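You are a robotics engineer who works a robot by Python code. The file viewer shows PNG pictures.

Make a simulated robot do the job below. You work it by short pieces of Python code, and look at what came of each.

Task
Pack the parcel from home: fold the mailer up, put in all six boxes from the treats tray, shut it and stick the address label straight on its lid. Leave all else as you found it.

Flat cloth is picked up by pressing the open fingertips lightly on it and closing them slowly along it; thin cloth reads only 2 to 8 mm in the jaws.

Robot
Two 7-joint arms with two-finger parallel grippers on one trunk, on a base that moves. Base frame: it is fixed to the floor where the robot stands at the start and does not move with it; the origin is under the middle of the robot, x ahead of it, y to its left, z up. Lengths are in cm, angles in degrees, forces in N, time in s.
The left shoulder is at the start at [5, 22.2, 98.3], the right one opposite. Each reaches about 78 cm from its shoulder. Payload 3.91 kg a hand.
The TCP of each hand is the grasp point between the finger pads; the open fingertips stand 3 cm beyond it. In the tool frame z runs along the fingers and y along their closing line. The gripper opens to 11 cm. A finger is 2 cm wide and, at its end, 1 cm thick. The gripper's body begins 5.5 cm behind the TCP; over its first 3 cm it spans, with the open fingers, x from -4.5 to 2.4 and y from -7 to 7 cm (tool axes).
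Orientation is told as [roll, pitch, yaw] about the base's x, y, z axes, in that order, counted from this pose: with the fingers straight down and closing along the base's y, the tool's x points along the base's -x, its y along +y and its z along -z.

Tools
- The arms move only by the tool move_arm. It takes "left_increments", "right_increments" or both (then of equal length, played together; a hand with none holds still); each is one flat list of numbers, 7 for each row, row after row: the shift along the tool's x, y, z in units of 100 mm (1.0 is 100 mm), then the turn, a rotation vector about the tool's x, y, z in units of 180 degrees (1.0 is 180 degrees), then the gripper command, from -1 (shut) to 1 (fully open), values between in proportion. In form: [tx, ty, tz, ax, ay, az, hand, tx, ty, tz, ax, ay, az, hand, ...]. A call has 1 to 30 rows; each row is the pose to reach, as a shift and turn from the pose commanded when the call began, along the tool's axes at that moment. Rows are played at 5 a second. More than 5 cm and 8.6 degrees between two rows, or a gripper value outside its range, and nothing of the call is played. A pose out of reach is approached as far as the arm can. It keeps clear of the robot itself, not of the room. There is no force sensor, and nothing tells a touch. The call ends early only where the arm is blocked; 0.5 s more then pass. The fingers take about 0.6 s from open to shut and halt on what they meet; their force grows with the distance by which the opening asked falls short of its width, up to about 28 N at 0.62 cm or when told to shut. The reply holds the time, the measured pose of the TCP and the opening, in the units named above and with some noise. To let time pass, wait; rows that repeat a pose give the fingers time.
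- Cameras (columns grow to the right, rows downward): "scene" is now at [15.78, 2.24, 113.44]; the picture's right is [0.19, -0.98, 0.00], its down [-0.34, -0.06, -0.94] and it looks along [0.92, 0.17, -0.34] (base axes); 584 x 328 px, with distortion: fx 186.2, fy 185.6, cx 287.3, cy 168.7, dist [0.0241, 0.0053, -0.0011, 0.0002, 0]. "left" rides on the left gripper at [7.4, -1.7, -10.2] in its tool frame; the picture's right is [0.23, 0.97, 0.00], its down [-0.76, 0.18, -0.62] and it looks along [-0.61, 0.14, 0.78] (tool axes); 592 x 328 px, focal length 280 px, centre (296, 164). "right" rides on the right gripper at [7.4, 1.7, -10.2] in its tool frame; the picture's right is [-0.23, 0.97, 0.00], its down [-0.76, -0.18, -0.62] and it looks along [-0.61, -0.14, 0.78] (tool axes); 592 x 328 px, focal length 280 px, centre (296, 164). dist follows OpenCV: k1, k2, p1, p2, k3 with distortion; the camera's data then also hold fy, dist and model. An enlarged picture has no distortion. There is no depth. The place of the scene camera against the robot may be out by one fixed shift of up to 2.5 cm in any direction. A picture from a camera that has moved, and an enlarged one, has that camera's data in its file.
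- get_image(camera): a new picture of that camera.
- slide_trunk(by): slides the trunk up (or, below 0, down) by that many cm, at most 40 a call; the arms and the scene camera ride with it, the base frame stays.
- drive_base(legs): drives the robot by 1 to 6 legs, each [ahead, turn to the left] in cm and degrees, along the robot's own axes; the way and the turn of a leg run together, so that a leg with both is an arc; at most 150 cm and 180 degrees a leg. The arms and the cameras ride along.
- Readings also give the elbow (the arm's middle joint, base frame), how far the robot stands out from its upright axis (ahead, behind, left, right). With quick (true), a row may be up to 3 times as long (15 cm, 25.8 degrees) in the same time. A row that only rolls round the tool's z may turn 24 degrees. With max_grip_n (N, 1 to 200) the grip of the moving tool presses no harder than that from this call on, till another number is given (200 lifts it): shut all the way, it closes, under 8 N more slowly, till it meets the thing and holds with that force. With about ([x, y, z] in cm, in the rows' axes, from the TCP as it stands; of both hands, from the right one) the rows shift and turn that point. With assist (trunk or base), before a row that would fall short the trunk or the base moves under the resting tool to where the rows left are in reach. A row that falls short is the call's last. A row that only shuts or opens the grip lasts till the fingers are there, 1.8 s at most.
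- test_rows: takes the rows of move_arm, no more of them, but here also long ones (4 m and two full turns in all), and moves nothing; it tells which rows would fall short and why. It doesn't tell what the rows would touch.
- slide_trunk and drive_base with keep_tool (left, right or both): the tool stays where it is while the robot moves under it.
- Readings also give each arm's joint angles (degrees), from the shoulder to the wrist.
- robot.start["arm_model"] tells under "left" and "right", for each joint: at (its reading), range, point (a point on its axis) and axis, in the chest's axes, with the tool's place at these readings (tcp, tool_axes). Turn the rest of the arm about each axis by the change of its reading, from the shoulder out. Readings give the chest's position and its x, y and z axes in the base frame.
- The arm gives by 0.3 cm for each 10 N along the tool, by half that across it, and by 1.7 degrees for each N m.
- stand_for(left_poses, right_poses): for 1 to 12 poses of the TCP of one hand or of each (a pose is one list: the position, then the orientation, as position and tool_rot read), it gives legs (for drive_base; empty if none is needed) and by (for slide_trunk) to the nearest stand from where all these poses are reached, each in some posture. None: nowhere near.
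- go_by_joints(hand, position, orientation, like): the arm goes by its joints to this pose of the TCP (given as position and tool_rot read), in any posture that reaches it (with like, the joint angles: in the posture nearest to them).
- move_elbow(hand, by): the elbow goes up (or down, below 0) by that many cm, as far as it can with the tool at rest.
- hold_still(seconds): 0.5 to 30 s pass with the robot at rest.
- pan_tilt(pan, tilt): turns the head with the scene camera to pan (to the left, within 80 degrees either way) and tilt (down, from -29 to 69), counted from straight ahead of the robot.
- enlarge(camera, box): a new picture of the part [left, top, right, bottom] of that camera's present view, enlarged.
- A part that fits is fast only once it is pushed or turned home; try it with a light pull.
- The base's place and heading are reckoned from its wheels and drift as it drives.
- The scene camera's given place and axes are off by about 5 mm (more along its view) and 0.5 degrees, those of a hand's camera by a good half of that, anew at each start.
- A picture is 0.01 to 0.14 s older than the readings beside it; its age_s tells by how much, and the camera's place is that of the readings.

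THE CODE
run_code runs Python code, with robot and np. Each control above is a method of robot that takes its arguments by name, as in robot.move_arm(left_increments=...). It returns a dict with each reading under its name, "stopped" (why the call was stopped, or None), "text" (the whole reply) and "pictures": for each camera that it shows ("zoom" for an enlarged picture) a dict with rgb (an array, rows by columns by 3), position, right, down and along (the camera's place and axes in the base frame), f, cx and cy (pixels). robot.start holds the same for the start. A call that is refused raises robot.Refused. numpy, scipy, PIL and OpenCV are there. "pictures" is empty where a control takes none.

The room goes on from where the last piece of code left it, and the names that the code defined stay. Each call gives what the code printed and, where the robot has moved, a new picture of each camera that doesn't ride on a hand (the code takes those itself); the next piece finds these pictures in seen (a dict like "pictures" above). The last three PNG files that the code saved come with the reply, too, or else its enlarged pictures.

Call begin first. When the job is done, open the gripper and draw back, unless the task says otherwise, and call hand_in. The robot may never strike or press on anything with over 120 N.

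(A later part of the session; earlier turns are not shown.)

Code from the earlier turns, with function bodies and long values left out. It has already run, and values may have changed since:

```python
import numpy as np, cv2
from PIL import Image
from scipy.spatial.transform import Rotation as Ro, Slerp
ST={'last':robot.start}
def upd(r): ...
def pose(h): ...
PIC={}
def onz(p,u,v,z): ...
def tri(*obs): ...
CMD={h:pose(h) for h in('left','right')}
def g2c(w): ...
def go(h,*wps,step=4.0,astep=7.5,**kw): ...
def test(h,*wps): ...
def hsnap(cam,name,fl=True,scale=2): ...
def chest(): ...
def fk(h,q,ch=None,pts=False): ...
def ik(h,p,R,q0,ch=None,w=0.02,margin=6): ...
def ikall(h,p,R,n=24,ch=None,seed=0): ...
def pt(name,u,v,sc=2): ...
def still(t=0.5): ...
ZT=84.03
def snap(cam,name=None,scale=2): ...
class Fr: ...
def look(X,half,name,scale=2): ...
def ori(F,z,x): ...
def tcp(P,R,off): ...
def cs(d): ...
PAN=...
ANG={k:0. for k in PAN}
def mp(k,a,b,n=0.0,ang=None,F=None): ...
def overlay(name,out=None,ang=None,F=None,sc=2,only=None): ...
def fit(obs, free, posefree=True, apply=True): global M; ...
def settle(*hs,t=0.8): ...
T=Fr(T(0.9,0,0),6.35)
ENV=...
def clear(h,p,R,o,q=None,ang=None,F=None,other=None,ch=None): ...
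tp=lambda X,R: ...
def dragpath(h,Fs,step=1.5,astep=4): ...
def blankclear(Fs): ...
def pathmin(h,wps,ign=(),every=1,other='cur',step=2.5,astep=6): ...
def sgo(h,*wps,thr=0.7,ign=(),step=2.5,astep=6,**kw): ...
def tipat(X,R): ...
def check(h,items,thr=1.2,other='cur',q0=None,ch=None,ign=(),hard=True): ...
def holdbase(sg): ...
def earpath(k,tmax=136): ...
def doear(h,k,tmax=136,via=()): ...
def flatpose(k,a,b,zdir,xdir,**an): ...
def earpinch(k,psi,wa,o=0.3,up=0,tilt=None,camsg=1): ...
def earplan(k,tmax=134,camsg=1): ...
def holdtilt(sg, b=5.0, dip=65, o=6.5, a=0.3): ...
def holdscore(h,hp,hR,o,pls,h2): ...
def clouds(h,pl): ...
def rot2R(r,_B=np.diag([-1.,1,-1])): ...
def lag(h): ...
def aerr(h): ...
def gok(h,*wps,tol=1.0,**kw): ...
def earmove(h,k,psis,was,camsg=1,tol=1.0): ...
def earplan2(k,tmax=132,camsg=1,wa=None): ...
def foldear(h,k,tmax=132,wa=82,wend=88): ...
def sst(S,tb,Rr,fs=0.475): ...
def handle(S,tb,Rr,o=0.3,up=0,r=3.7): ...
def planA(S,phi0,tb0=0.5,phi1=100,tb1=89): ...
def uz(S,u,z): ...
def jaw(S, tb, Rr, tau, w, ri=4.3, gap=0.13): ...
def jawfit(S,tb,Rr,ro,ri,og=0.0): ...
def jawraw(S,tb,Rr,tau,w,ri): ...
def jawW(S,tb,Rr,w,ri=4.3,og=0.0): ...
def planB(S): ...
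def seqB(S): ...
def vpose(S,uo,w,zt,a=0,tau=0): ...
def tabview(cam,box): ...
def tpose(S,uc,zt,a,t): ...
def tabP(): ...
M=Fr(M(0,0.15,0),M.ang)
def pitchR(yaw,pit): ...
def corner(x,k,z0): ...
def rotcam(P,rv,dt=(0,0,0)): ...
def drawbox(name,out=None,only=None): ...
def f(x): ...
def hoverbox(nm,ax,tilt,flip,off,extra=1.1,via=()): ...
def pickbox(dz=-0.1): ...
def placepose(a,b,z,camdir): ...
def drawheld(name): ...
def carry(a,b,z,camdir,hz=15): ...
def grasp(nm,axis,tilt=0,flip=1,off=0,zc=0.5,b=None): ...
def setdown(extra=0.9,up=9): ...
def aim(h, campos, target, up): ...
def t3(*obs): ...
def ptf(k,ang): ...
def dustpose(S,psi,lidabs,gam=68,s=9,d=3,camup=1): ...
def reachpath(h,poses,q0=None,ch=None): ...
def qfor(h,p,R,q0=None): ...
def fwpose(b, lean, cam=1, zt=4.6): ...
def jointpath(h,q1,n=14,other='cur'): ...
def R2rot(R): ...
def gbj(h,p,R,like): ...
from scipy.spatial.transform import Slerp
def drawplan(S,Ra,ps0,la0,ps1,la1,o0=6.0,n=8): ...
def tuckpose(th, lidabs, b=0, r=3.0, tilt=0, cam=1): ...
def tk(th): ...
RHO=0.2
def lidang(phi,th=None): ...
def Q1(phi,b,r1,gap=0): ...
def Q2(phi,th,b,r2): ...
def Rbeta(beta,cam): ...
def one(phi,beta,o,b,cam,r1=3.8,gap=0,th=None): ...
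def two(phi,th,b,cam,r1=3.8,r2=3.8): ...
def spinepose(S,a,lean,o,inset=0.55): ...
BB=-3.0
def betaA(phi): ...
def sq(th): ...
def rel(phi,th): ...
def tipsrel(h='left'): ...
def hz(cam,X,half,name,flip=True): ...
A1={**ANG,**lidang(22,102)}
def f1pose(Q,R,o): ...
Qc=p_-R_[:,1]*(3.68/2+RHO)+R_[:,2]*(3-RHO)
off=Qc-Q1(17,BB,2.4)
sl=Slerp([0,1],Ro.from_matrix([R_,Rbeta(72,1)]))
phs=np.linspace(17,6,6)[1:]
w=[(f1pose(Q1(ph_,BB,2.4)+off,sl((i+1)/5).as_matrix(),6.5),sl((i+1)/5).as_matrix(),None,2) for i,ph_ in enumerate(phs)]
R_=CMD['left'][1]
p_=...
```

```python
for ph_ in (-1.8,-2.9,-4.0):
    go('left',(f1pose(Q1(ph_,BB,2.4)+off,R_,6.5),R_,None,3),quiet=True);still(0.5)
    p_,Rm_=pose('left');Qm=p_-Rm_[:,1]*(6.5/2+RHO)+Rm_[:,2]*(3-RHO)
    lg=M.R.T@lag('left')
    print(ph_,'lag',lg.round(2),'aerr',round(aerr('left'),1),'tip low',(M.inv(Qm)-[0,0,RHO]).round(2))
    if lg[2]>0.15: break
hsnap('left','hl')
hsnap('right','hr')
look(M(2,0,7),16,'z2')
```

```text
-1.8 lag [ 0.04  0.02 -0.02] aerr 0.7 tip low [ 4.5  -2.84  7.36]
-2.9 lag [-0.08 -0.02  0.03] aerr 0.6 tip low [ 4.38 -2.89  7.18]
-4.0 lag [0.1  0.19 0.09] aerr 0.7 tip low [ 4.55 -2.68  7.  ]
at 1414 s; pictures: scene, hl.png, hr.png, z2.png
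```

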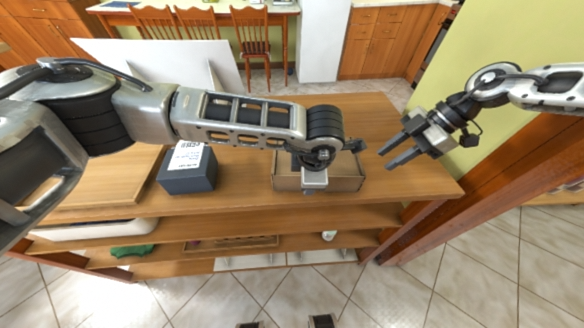

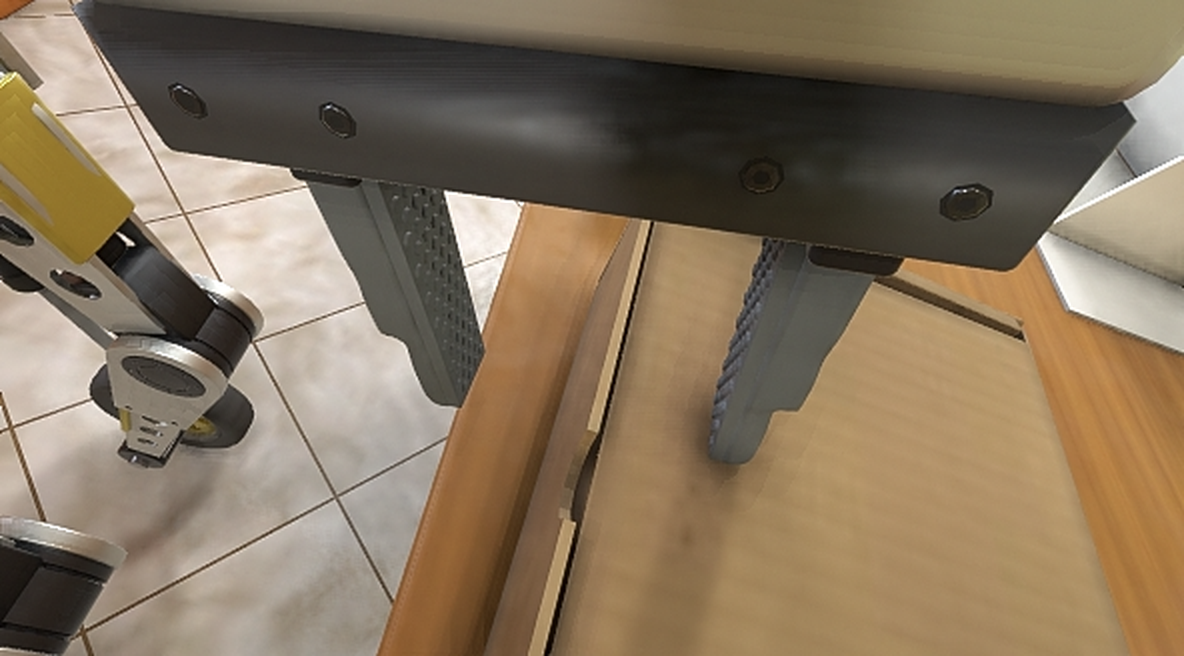

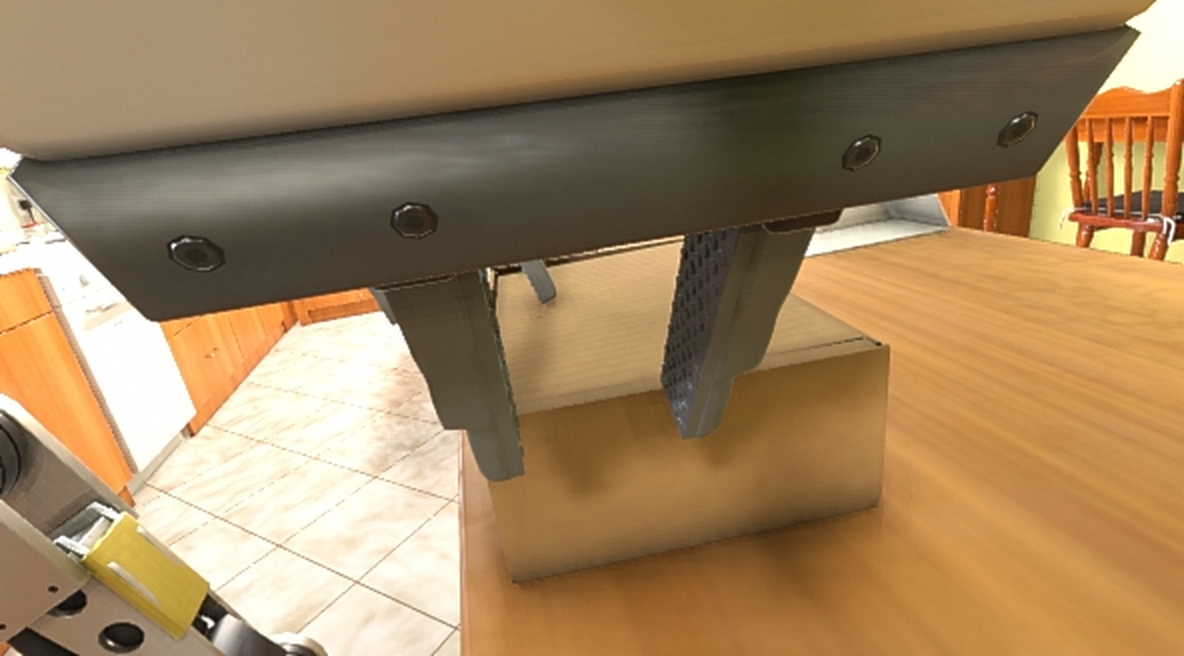

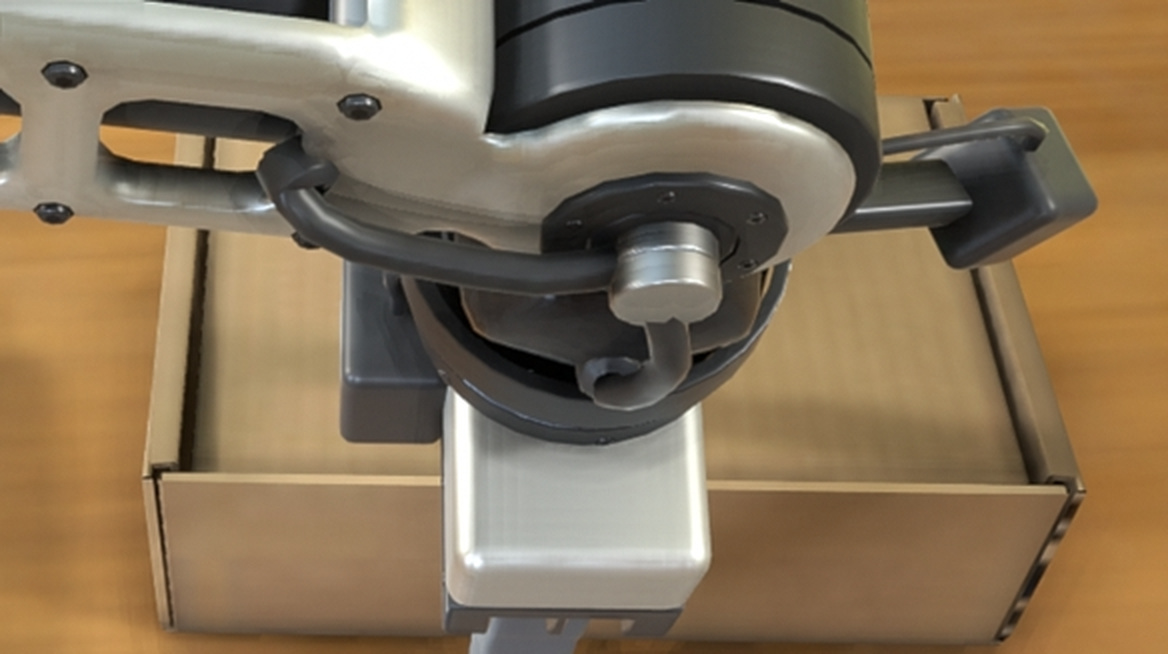

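```python
p_,R_=CMD['left']
go('left',(p_+[0,0,0.6],R_,None,3),(p_+[0,0,1.6],R_,None,3),quiet=True);still(0.5)
hsnap('right','hr0')
gok('left',(p_+[0,0,8],R_,None,3),(M(9,-16,24),R_))
still(3)
hsnap('left','hl')
hsnap('right','hr')
look(M(0,0,6),16,'z2');overlay('z2')
for n in ('hr.png','z2.png','z2_o.png'): Image.open(n).save(n)
```

```text
left M [  8.78 -15.93  23.98] lag [-0.22  0.07 -0.02] aerr 0.7 o 6.5
at 1421 s; pictures: scene, hr.png, z2.png, z2_o.png
```

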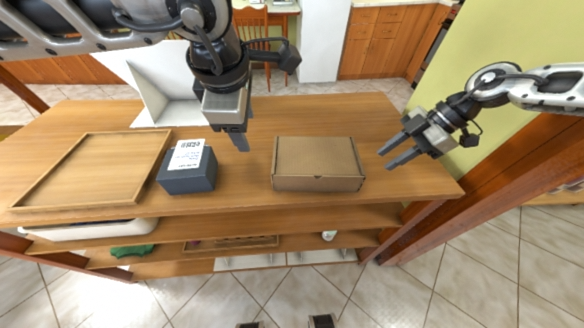

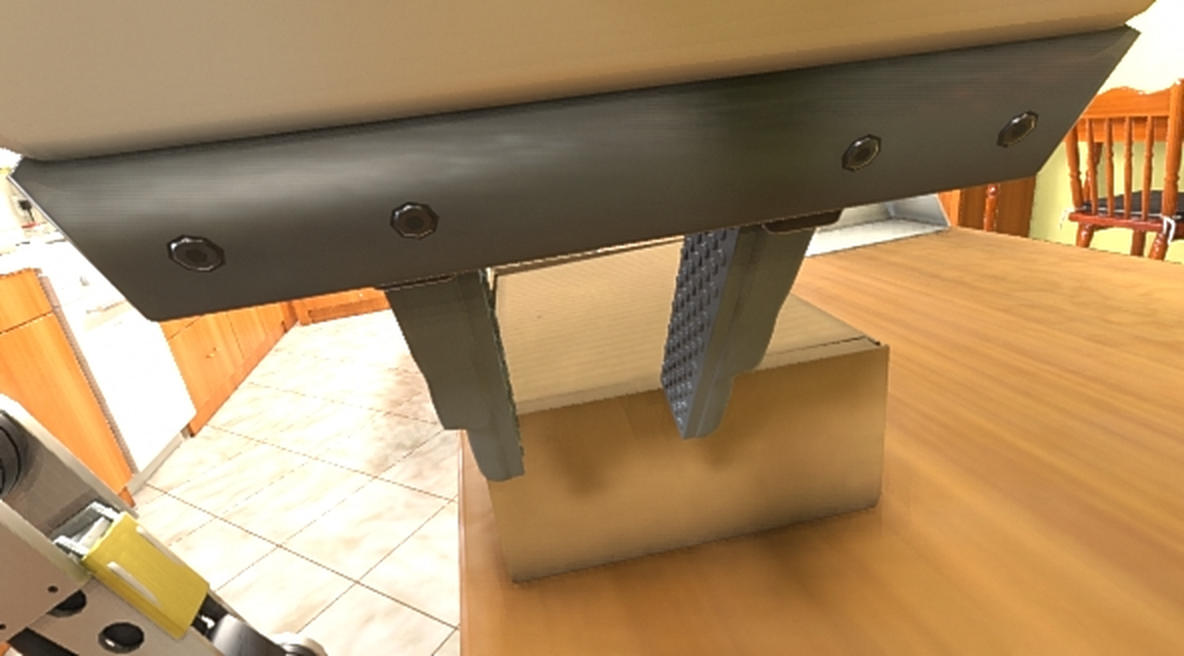

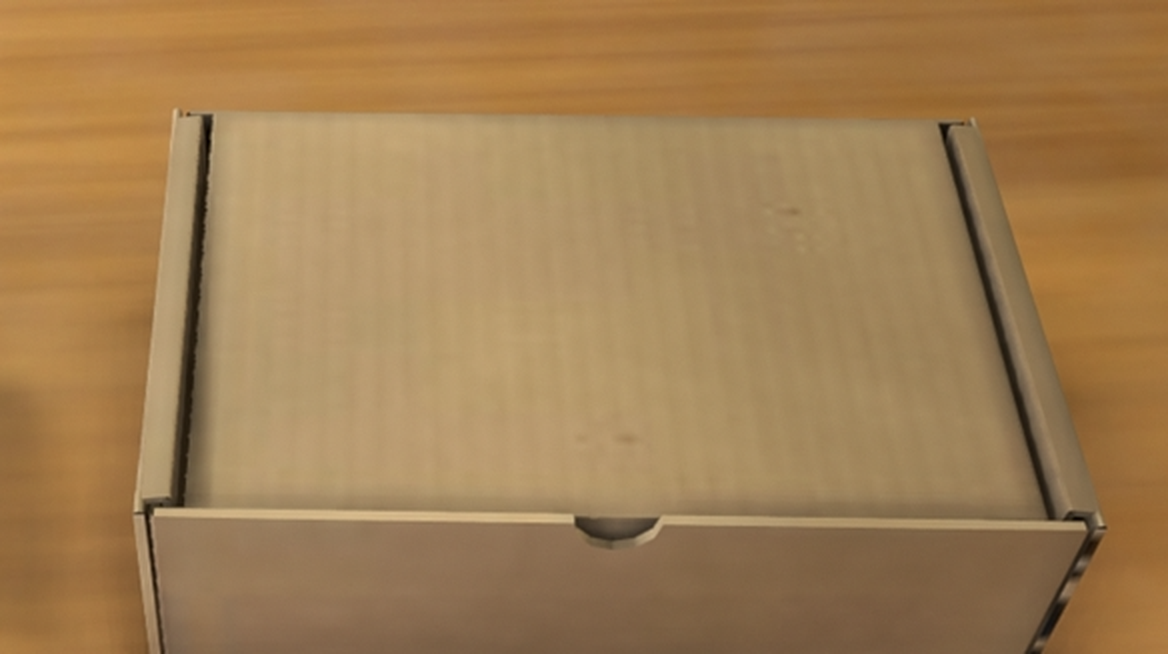

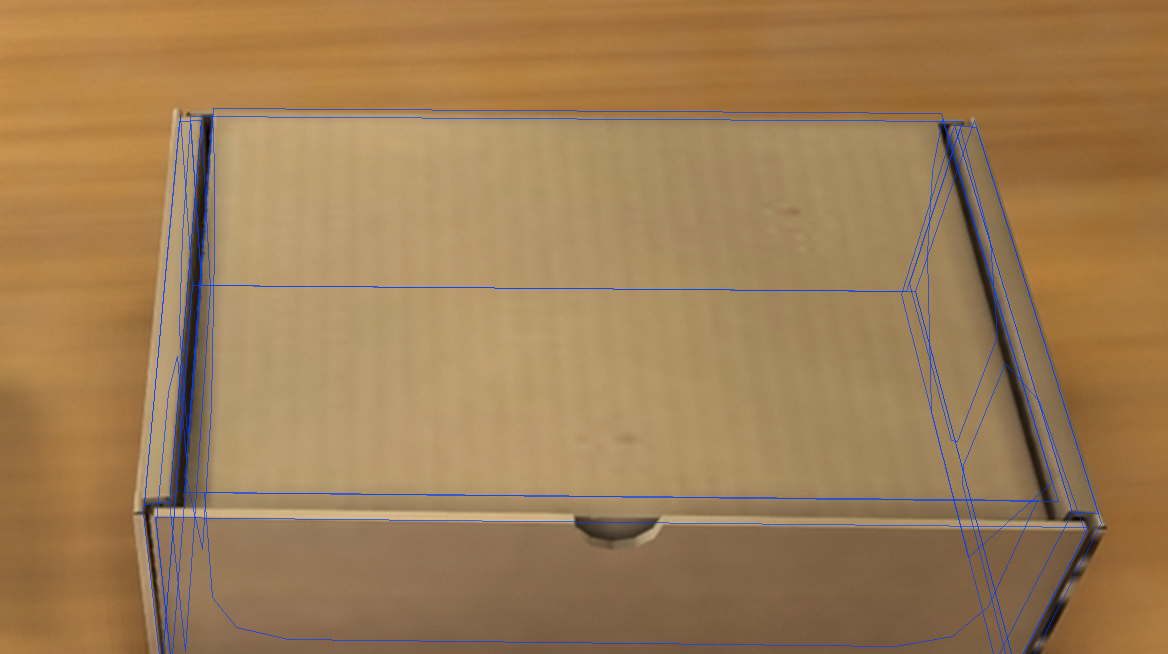

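```python
ANG.update(lidang(-2.5,88))
print(ENV)
look(T(13,36,7.5),12,'z1')
print(ST['last']['left_joint angles'])
```

```text
{'table': ((0, 56), (-38, 102), (-3.5, 0)), 'shelves': ((1.5, 56), (-38, 102), (-84, -3.5)), 'printer': ((5, 17.3), (30, 41.8), (0, 7.7)), 'label': ((7.5, 20), (32.3, 40.5), (7, 8.4)), 'stand': ((34, 57), (23, 65), (0, 27)), 'wall': ((-1.5, 70), (-62, -44), (-84, 130)), 'tray': ((3, 33), (49, 77.7), (0, 2.6))}
[99.6, 27.3, -85.3, 111.8, -96.8, 91.9, -11.6]
at 1421 s; pictures: z1.png
```

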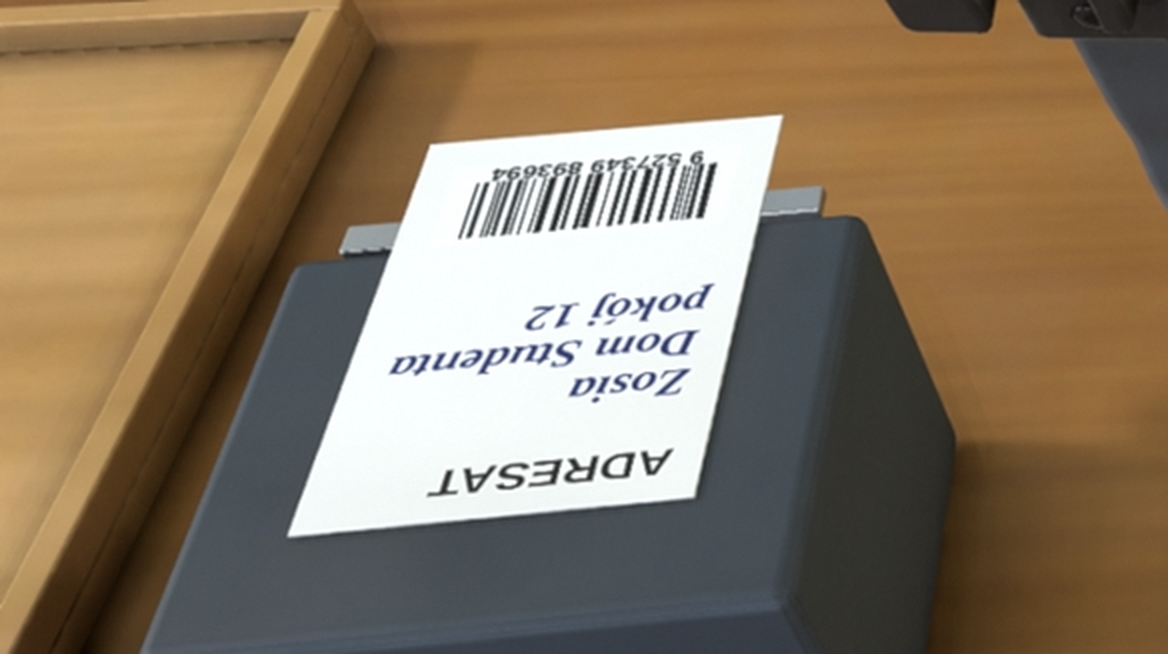

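```python
Rv=ori(T,[0.2,0,-1],[0,-1,0])
sgo('left',(T(17,34,19),Rv,1))
settle('left');hsnap('left','la')
Rv2=ori(T,[0.15,0.45,-1],[0,-1,0])
sgo('left',(T(18,27,15),Rv2,1))
settle('left');hsnap('left','lb')
hz('left',T(18,34,7.5),110,'lc')
```

```text
path left 9 {} ik 0.0 [ 93  38 -88  81 -96  86 -48]
l [74.9, 11.52, 103.25] [-11.4, -0.1, 96.3] o=11.02 t=1423.1 err [[-0.03, -0.24, 0.22]]
  path left 4 {} ik 0.0 [  92   13  -98   65 -106   97  -38]
l [76.61, 5.13, 98.86] [-9.4, -24.0, 100.0] o=11.02 t=1425.1 err [[-0.09, 0.22, -0.17]]
at 1426 s; pictures: scene, la.png, lb.png, lc.png
```

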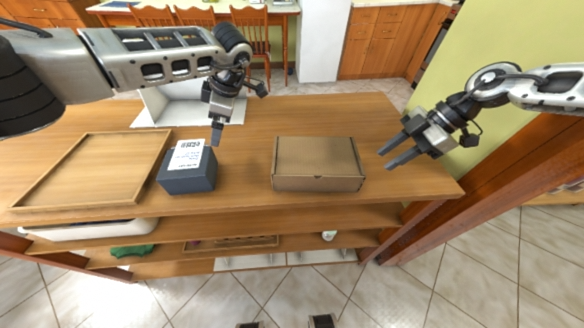

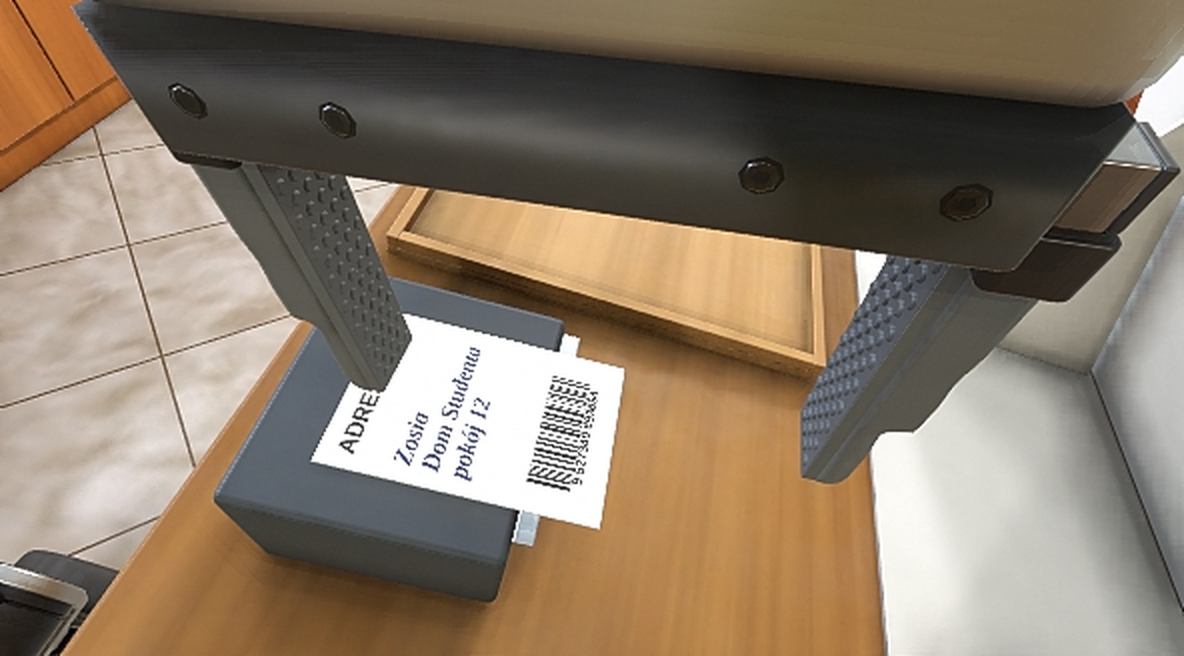

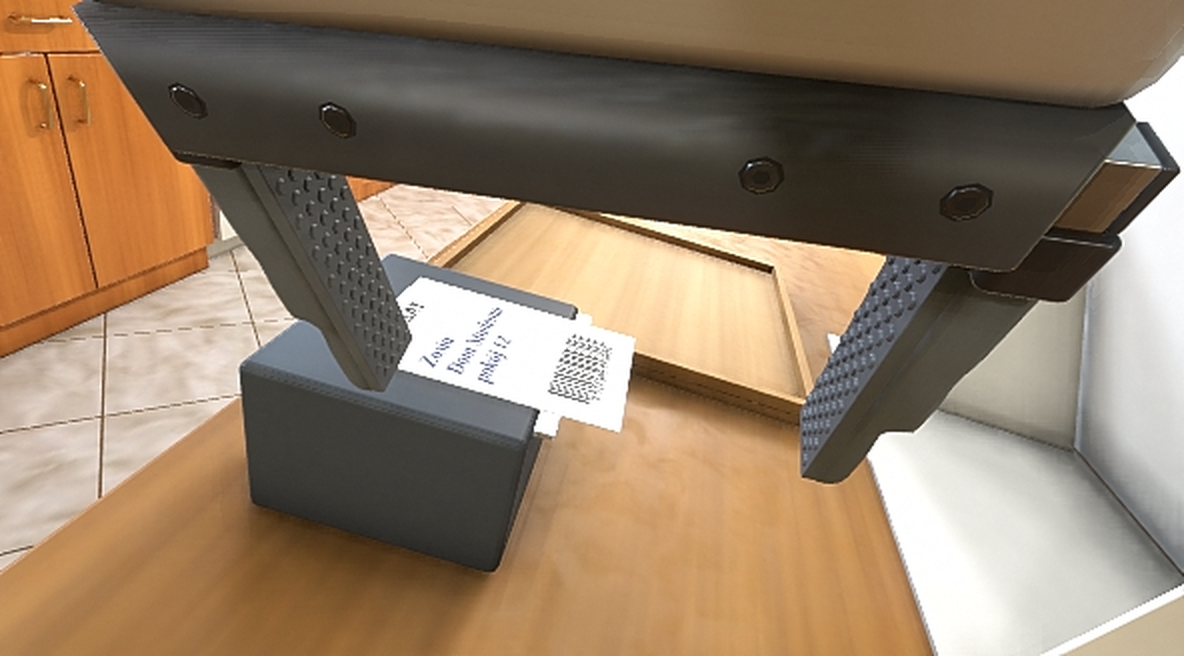

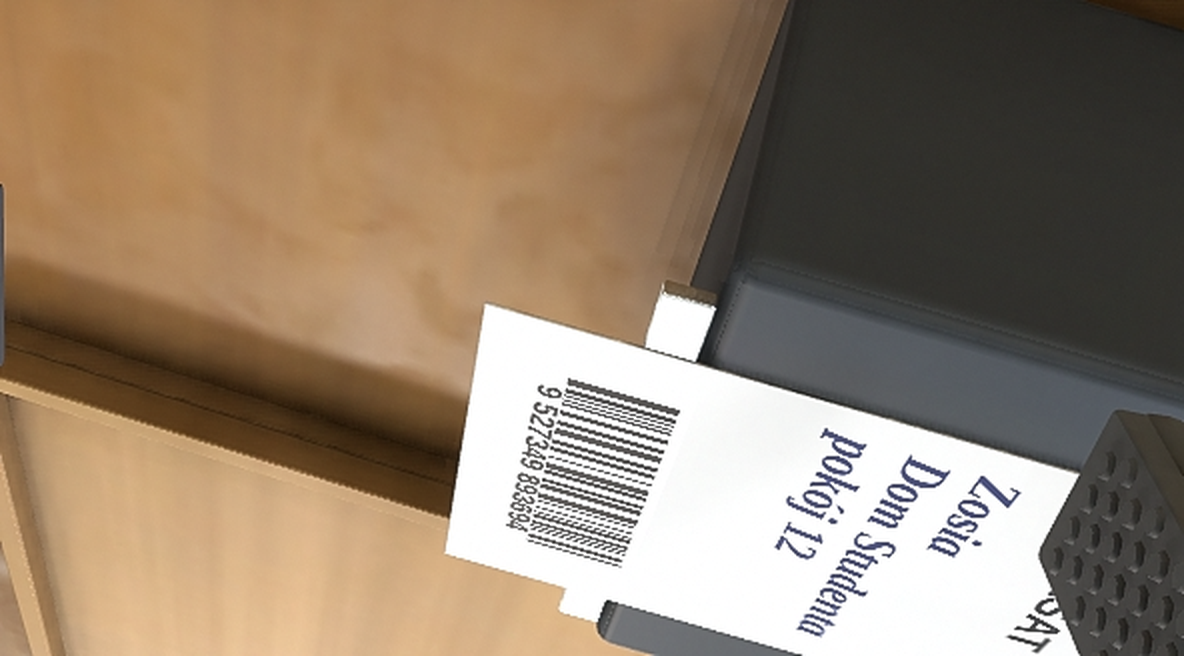

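```python
def tT(*obs):
    X,e=tri(*[pt(*o) for o in obs]);return T.inv(X).round(2),np.round(e,2)
print('far right',tT(('z1',783,115),('la',601,528),('lb',621,432),('lc',486,304)))
print('far left',tT(('z1',430,145),('la',625,369),('lb',635,338),('lc',445,553)))
print('near right',tT(('z1',696,497),('la',311,461)))
print('near left',tT(('z1',288,536),('lb',418,278)))
print('bar right far top',tT(('z1',823,186),('la',533,543),('lb',555,434),('lc',662,292)))
print('bar right near top',tT(('z1',821,206),('la',514,540),('lc',715,307)))
print('bar right far bottom',T.inv(onz(*pt('lc',665,281),ZT+7.3)) )
print('printer far right bottom',tT(('la',495,600),('lb',495,570)))
print('printer near right bottom',tT(('la',267,553),('lb',252,502)))
print(ST['last']['chest position'],ST['last']['robot x, y, heading'],ST['last']['right_joint angles'],T.inv(M.o),M.ang-T.ang)
```

```text
far right (array([19.83, 33.56,  7.65]), array([0.17, 0.08, 0.08, 0.07]))
far left (array([19.35, 41.13,  7.64]), array([0.1 , 0.05, 0.06, 0.04]))
near right (array([ 8.43, 32.81,  7.54]), array([0.11, 0.11]))
near left (array([ 7.98, 40.38,  7.56]), array([0.03, 0.03]))
bar right far top (array([17.48, 32.27,  7.55]), array([0.21, 0.12, 0.11, 0.02]))
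bar right near top (array([16.72, 32.13,  7.59]), array([0.19, 0.15, 0.05]))
bar right far bottom [17.47 32.35  7.3 ]
printer far right bottom (array([16.68, 31.42,  0.34]), array([0., 0.]))
printer near right bottom (array([ 6.1 , 30.57,  0.43]), array([0.02, 0.02]))
[22.17, -15.8, 118.06] [22.44, -16.03, 7.1] [103.3, 68.0, -119.5, 95.5, -54.0, 60.4, 105.4] [11.06  1.34  0.  ] 175.1455939170456
at 1426 s; pictures: none, as the robot has not moved
```

```python
LB=Fr(T(13.9,36.97,7.6),T.ang+3.75)
def labpick(back=0,cam=1,pitch=0,dz=0,depth=3.2,edge=0.85):
    c,s=cs(pitch);R=ori(LB,[0,c,-s],[cam,0,0])
    return tcp(LB(5.71-edge,-3.79+depth,dz),R,[0,0,3+back]),R
q=np.array(ST['last']['right_joint angles']);print([T.inv(x).round(1) for x in fk('right',q,None,True)[2]])
```

```text
[array([-33.3,  -3.3,  34. ]), array([-33.2,  -9.7,  34. ]), array([-29.9, -18. ,  34.8]), array([-20.3, -36.5,  36. ]), array([-11.5, -34.4,  33.4]), array([  5.3, -26.1,  27.5]), array([  5.4, -23.2,  22.8])]
at 1426 s; pictures: none, as the robot has not moved
```

```python
c0,C0=chest()
def chat(dz,fwd=0,turn=0):
    Rz=Ro.from_euler('z',turn,degrees=True).as_matrix()
    return c0+[0,0,dz]+C0[:,0]*fwd,Rz@C0
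for dz,fwd,turn in ((-10,0,0),(-18,0,0),(-24,0,0),(-10,0,10),(-18,0,10),(-10,3,0)):
  for pitch in (0,8):
    for cam in (1,):
        p,R=labpick(0,cam,pitch);ch=chat(dz,fwd,turn)
        sol=ikall('right',p,R,n=8,ch=ch)
        if not sol: print(dz,fwd,turn,pitch,'none');continue
        q=sol[0][1];out=[]
        for sh in (0,10,18):
            F=Fr(M.o+T.R@np.array([0,-sh,0]),T.ang+180)
            D=clear('right',p,R,2,q,None,F,None,ch)
            out.append(round(float(min(v for k,v in D.items() if k[1] in PAN)),1))
        print(dz,fwd,turn,pitch,q.round(),'elbow',T.inv(sol[0][2]).round(),'mailer',out,{f'{a}-{b}':round(float(v),1) for (a,b),v in D.items() if b in ENV and v<3 and b!='label'})
```

```text
-10 0 0 0 none
-10 0 0 8 none
-18 0 0 0 none
-18 0 0 8 none
-24 0 0 0 [ 87. -17. -86.  14.  -5.  62.  -2.] elbow [-5.  1.  9.] mailer [-4.4, -2.7, 4.0] {'fing-printer': 0.5, 'body-table': 1.8, 'body-printer': 1.7, 'arm-table': 1.7}
-24 0 0 8 [ 90. -17. -87.  15. -12.  62.   5.] elbow [-5.  1. 10.] mailer [-2.2, -1.5, 4.4] {'fing-printer': 0.5, 'body-printer': 1.8}
-10 0 10 0 [ 70.   3. -82.  34.  -7.  53. -16.] elbow [-2. -3. 14.] mailer [-3.8, -0.8, 2.4] {'fing-printer': 0.5, 'body-table': 1.8, 'body-printer': 1.7, 'arm-table': 1.8}
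-10 0 10 8 [ 76.   5. -90.  39.  -8.  48.  -9.] elbow [-1. -4. 17.] mailer [-1.5, 1.6, 3.9] {'fing-printer': 0.5, 'body-printer': 1.8}
-18 0 10 0 [ 80.   8. -88.  46.  -1.  46.  -9.] elbow [-0. -5. 11.] mailer [-4.2, -3.1, -1.7] {'fing-printer': 0.5, 'body-table': 1.8, 'body-printer': 1.7, 'arm-table': 1.7}
-18 0 10 8 [ 86.   9. -95.  48.  -3.  44.  -1.] elbow [ 0. -6. 14.] mailer [-1.3, -0.1, 0.9] {'fing-printer': 0.5, 'body-printer': 1.8}
-10 3 0 0 [ 70. -15. -78.  20. -15.  59. -15.] elbow [-4.  0. 15.] mailer [-3.8, -0.1, 4.4] {'fing-printer': 0.5, 'body-table': 1.8, 'body-printer': 1.7, 'arm-table': 1.8}
-10 3 0 8 [ 75. -10. -88.  29. -14.  52.  -7.] elbow [-2. -2. 16.] mailer [-1.5, 1.7, 4.5] {'fing-printer': 0.5, 'body-printer': 1.8}
at 1426 s; pictures: none, as the robot has not moved
```

```python
r=upd(robot.pan_tilt(pan=0,tilt=69));snap('scene','sd')
P=PIC['sd'];Image.fromarray(P['rgb']).resize((1168,656),Image.LANCZOS).save('sd2.png')
print(robot.start['text'][:1500])
```

```text
clock: 0.0
left_position: [33.71, 22.22, 107.43]
left_tool_rot: [0.0, 0.0, 0.0]
left_opening: 11.0
left_joint angles: [-12.5, 140.5, 44.2, 101.6, 143.1, -96.9, 41.3]
left_elbow: [11.33, 40.11, 121.34]
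right_position: [27.64, -3.8, 113.94]
right_tool_rot: [0.1, 0.0, -0.1]
right_opening: 11.0
right_joint angles: [135.7, 17.0, -74.9, 86.5, 136.8, -115.2, 86.8]
right_elbow: [24.73, -29.11, 119.28]
trunk travel left (down, up): [-22.5, 25.7]
robot x, y, heading: [0.17, -0.44, 0.2]
stands out: [38.5, 29.3, 47.5, 35.6]
chest position: [0.04, -0.03, 98.3]
chest axes: [[1.0, 0.0, 0.0], [0.0, 1.0, 0.0], [0.0, 0.0, 1.0]]
head pan, tilt: [10.7, 20.1]
at 1427 s; pictures: scene, sd.png, sd2.png
```

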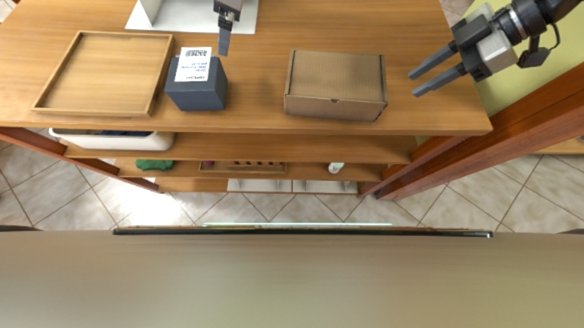

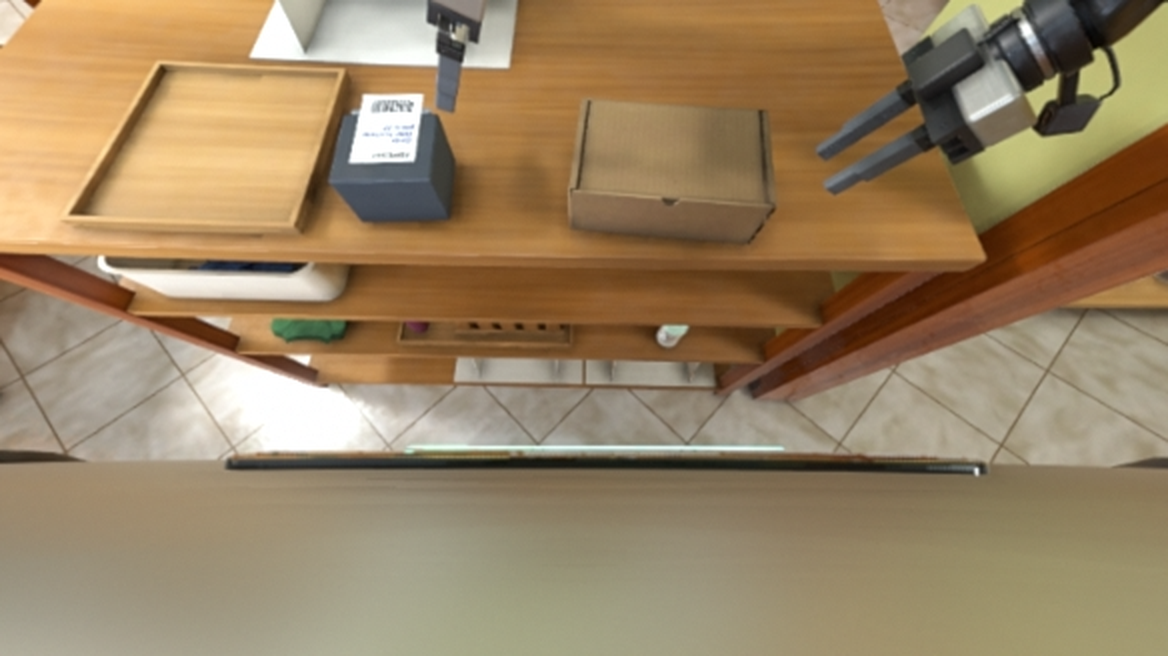

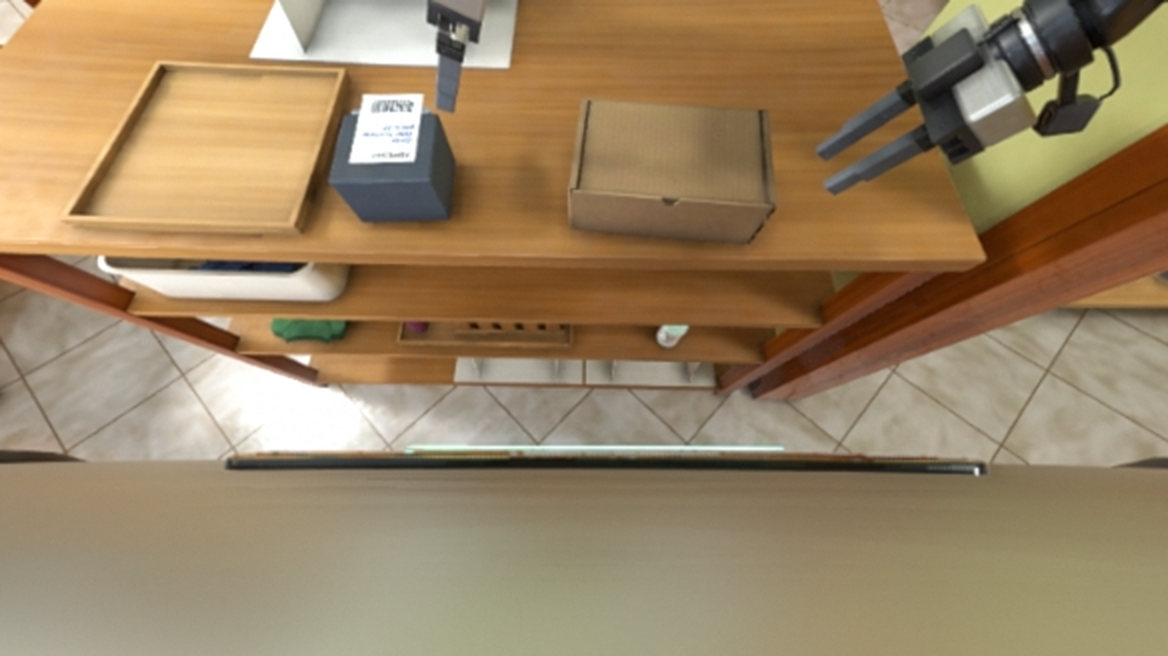

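```python
r=upd(robot.pan_tilt(pan=0,tilt=56));snap('scene','sd')
for z in (5,10,15,20):
    print(z,'hand view caster tip',T.inv(onz(*pt('hl',205,435),z)).round(1) if 'hl' in PIC else None)
Image.fromarray(PIC['hl']['rgb']).save('tmp.png')
```

```text
5 hand view caster tip [-42.3  46.5 -79. ]
10 hand view caster tip [-40.4  44.9 -74. ]
15 hand view caster tip [-38.5  43.4 -69. ]
20 hand view caster tip [-36.5  41.8 -64. ]
at 1428 s; pictures: scene, sd.png, tmp.png
```

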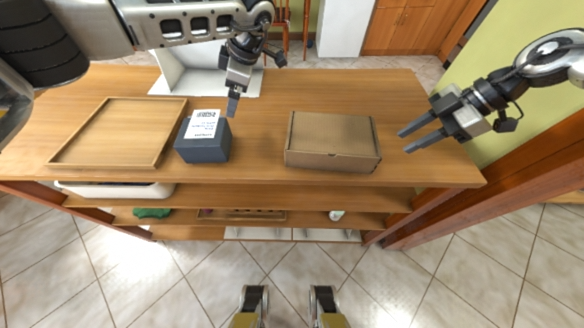

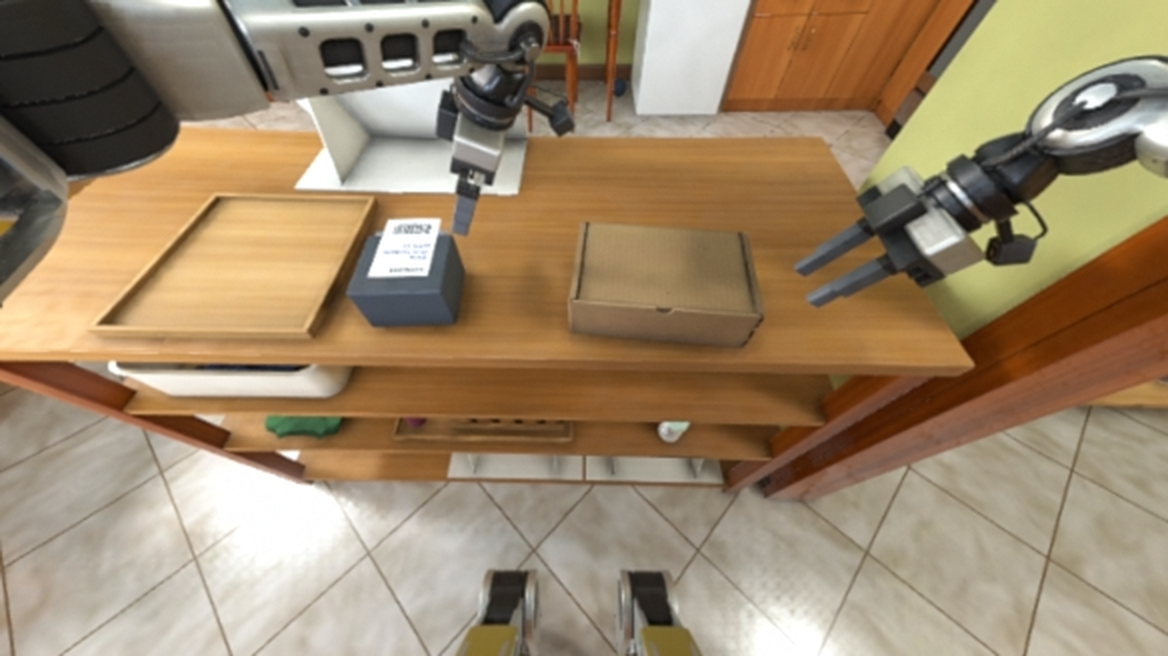

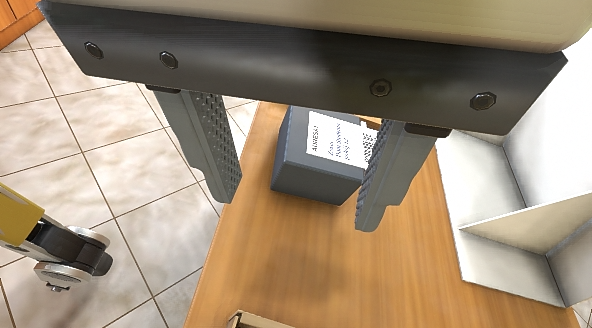

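```python
print(tT(('sd',508,571),('hl',216,525)))
print(tT(('sd',534,592),('hl',120,545)),tT(('sd',483,592),('hl',180,470)))
for z in (5,15,30,45): print(z,T.inv(onz(*pt('sd',508,571),z)).round(1),T.inv(onz(*pt('sd',645,571),z)).round(1))
p,R=labpick(0,1,0)
r=robot.stand_for(right_poses=[[float(x) for x in np.r_[p,R2rot(R)]]]);print(r['text'])
```

```text
(array([-22.5 ,  26.04, -44.63]), array([0.42, 0.42]))
(array([-25.72,  19.8 , -32.58]), array([0.01, 0.01])) (array([-25.91,  28.78, -35.9 ]), array([0.25, 0.25]))
5 [-21.3  32.  -79. ] [-20.5  -5.9 -79. ]
15 [-21.7  30.4 -69. ] [-20.9  -4.5 -69. ]
30 [-22.2  28.  -54. ] [-21.5  -2.2 -54. ]
45 [-22.7  25.6 -39. ] [-22.1   0.  -39. ]
legs: [[0.0, 45.0], [10.61, 0.0], [0.0, -30.0]]
by: -10.0
at 1428 s; pictures: scene
```

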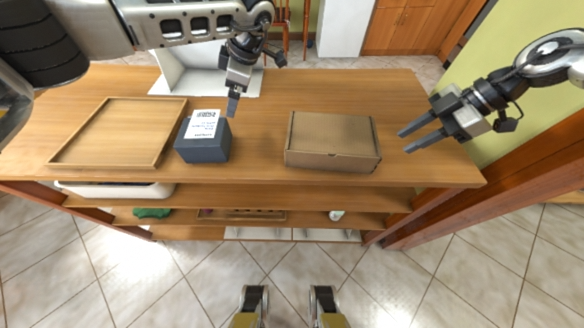

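```python
r=upd(robot.pan_tilt(pan=0,tilt=50))
p_,R_=CMD['right']
sgo('right',(p_+[0,0,8],R_),(T(2,-22,30),R_))
def pushpose(F,gap,lean=22,o=8,z=3.5):
    c,s=cs(lean);R=ori(F,[0,s,-c],[0,c,s])
    return tcp(F(0,-11.95-gap,z),R,[0.94,0,2.94]),R
pp,Rp=pushpose(M,1.5)
Mt=Fr(T(11.5,-16.0,0),T.ang+180)
w=[(T(12,22,17),Rp,g2c(8)),(pp+[0,0,8],Rp),(pp,Rp)]
print(pathmin('left',w))
Fs=[Fr(M.o+(Mt.o-M.o)*t,M.ang+(Mt.ang-M.ang)*min(1,2*t)) for t in np.linspace(0,1,9)]
check('left',[pushpose(F,0)+(8,None,F) for F in Fs[::2]],thr=2.5,hard=False)
print(test('left',*w,*[pushpose(F,0) for F in Fs]))
```

```text
path right 10 {} ik 0.0 [ 126   77 -110   93  -51   93  113]
r [66.02, -45.52, 114.06] [0.2, -32.1, 93.8] o=4.0 t=1431.8 err [[-0.2, 0.03, 0.03]]
({'fing-efN': (1.8, 14), 'fing-ebN': (1.8, 14), 'fing-soN': (1.5, 14), 'fing-spN': (1.5, 12)}, np.float64(0.0), array([ 72.95,  22.71, -82.95,  74.29, -89.08,  70.7 , -47.72]), 15)
0  [ 72  21 -82  73 -90  71 -46] {'fing-front': 2.3, 'fing-back': 2.3, 'fing-lid': 2.2, 'fing-tuck': 2.4, 'fing-efN': 0.3, 'fing-ebN': 0.3, 'fing-dN': 1.0, 'fing-soN': -0.0, 'fing-spN': 1.4, 'fing-siN': 0.6}
1  [ 73  15 -83  72 -93  70 -40] {'fing-front': 2.3, 'fing-back': 2.3, 'fing-lid': 2.2, 'fing-tuck': 2.4, 'fing-efN': 0.3, 'fing-ebN': 0.3, 'fing-dN': 1.0, 'fing-soN': -0.0, 'fing-spN': 1.4, 'fing-siN': 0.6}
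2  [ 73   8 -84  68 -95  68 -34] {'fing-front': 2.3, 'fing-back': 2.3, 'fing-lid': 2.2, 'fing-tuck': 2.4, 'fing-efN': 0.3, 'fing-ebN': 0.3, 'fing-dN': 1.0, 'fing-soN': -0.0, 'fing-spN': 1.4, 'fing-siN': 0.6}
3  [ 74   0 -84  60 -95  68 -34] {'fing-front': 2.3, 'fing-back': 2.3, 'fing-lid': 2.2, 'fing-tuck': 2.4, 'fing-efN': 0.3, 'fing-ebN': 0.3, 'fing-dN': 1.0, 'fing-soN': -0.0, 'fing-spN': 1.4, 'fing-siN': 0.6}
4  [ 74 -10 -84  48 -95  68 -36] {'fing-front': 2.3, 'fing-back': 2.3, 'fing-lid': 2.2, 'fing-tuck': 2.4, 'fing-efN': 0.3, 'fing-ebN': 0.3, 'fing-dN': 1.0, 'fing-soN': -0.0, 'fing-spN': 1.4, 'fing-siN': 0.6}
every row is in reach
at 1432 s; pictures: scene
```

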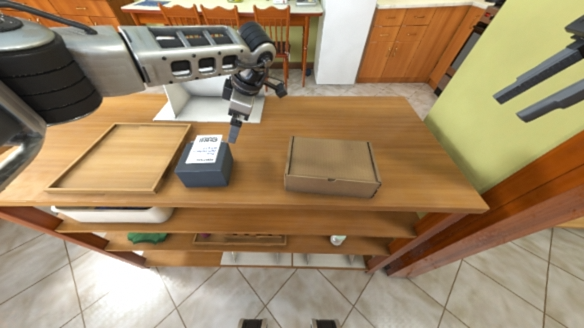

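```python
sgo('left',*w,step=3)
gok('left',pushpose(M,0.1)+(None,3),step=1)
gok('left',*[pushpose(F,0) for F in Fs[1:]],step=1.1)
still(0.5)
gok('left',pushpose(Mt,2),(pushpose(Mt,3)[0]+[0,0,9],pushpose(Mt,3)[1]),step=2.5)
Mprev=M;M=Mt
look(M(0,0,5),18,'z2');overlay('z2')
```

```text
path left 14 {'fing-efN': (1.8, 13), 'fing-ebN': (1.8, 13), 'fing-soN': (1.5, 13), 'fing-spN': (1.8, 12)} ik 0.0 [ 73  23 -83  74 -89  71 -48]
l [72.35, -6.05, 90.09] [0.0, 22.1, 91.8] o=8.02 t=1435.1 err [[0.11, -0.12, 0.19]]
   left M [ -0.05 -14.05   5.93] lag [-0.05 -0.03  0.06] aerr 0.3 o 8.02
   left M [-0.96  3.41  6.07] lag [-0.23  0.03  0.2 ] aerr 0.3 o 8.02
   left M [-0.82  0.51 15.05] lag [-0.34  0.13  0.18] aerr 0.3 o 8.02
at 1442 s; pictures: scene, z2.png, z2_o.png
```

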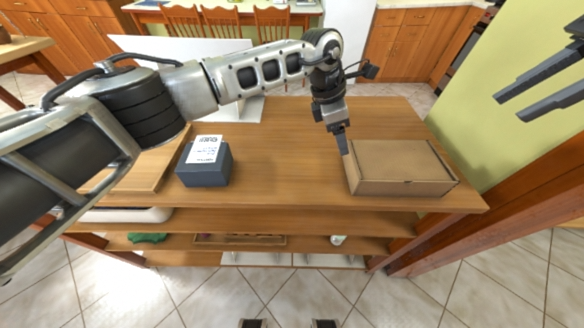

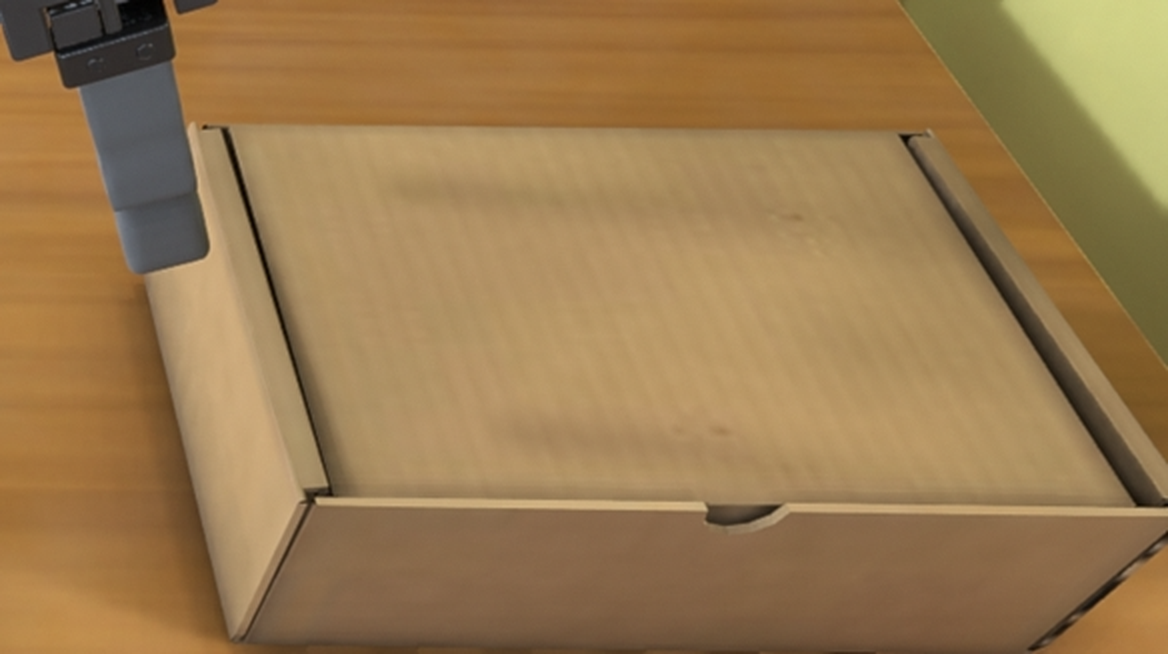

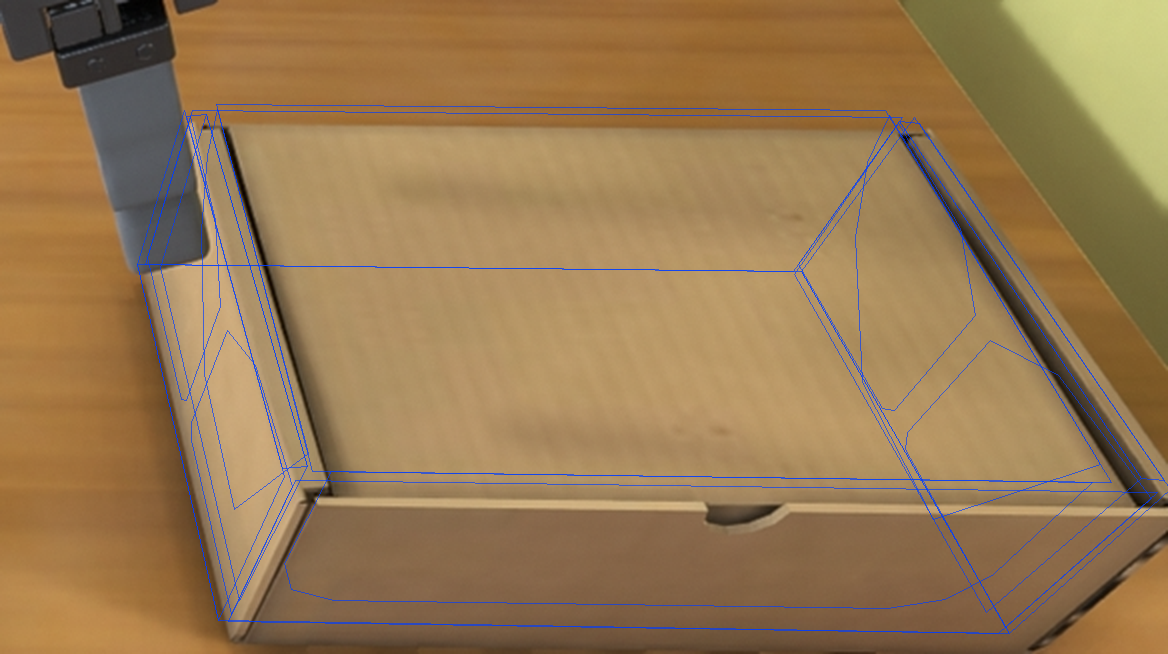

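```python
obs=[('z2',316,501,'front',14.65,-11.5),('z2',245,640,'front',7.55,-11.5),('z2',1030,650,'front',7.55,11.5),('z2',231,128,'lid',-14.65,-10.8),('z2',898,132,'lid',-14.65,10.8),('z2',192,124,'soN',-7.55,-19),('z2',930,131,'soP',-7.55,19),('z2',304,501,'soN',7.55,-19)]
fit(obs,[]);print(T.inv(M.o),M.ang-T.ang)
Rv=ori(T,[0.2,0,-1],[0,-1,0])
sgo('left',(T(8,15,26),Rv),(T(0,46,33),Rv,1))
c0,C0=chest();print(c0)
for dz,fwd in ((-8,6),(-12,6),(-8,8),(-12,8),(-16,6)):
    p,R=labpick(0,1,0);ch=chat(dz,fwd,0)
    sol=ikall('right',p,R,n=10,ch=ch)
    if not sol: print(dz,fwd,'none');continue
    q=sol[0][1];out=[]
    for back in (0,6,10):
        p,R=labpick(back,1,0);q,e=ik('right',p,R,q,ch)
        D=clear('right',p,R,2,q,None,None,None,ch);out.append(round(float(min(v for k,v in D.items() if k[1] in PAN)),1))
    print(dz,fwd,sol[0][1].round(),'elbow',T.inv(sol[0][2]).round(),'mailer',out,{f'{a}-{b}':round(float(v),1) for (a,b),v in D.items() if b in ENV and v<3 and b!='label'})
```

```text
Fr([ 74.29 -38.91  84.03],186.78) {} res cm [0.12 0.14 0.26 0.25 0.29 0.17 0.05 0.03]
[ 10.76 -16.29   0.  ] 180.4259540354879
  path left 22 {} ik 0.0 [107  71 -75 111 -80 109 -49]
l [56.93, 21.88, 117.07] [-11.2, 0.1, 96.4] o=11.01 t=1446.7 err [[0.22, 0.07, 0.04]]
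[ 22.18 -15.81 118.03]
-8 6 [ 68.  -5. -88.  40.  -5.  48. -19.] elbow [ 0. -5. 15.] mailer [1.6, -0.4, -1.5] {'body-table': 1.8, 'arm-table': 1.8}
-12 6 [ 74.  -2. -91.  47.  -0.  43. -16.] elbow [ 1. -6. 14.] mailer [-0.1, -1.3, -2.1] {'body-table': 1.8, 'arm-table': 1.8}
-8 8 [ 69.  -1. -92.  50.   1.  42. -22.] elbow [ 2. -7. 15.] mailer [1.1, -0.5, -1.4] {'body-table': 1.8, 'arm-table': 1.9}
-12 8 [ 75.   1. -94.  56.   5.  38. -20.] elbow [ 3. -8. 14.] mailer [-0.2, -1.3, -2.0] {'body-table': 1.8, 'arm-table': 1.8}
-16 6 [ 79.  -0. -93.  52.   3.  40. -14.] elbow [ 2. -7. 12.] mailer [-1.4, -2.2, -2.7] {'body-table': 1.8, 'arm-table': 1.8}
at 1447 s; pictures: scene
```

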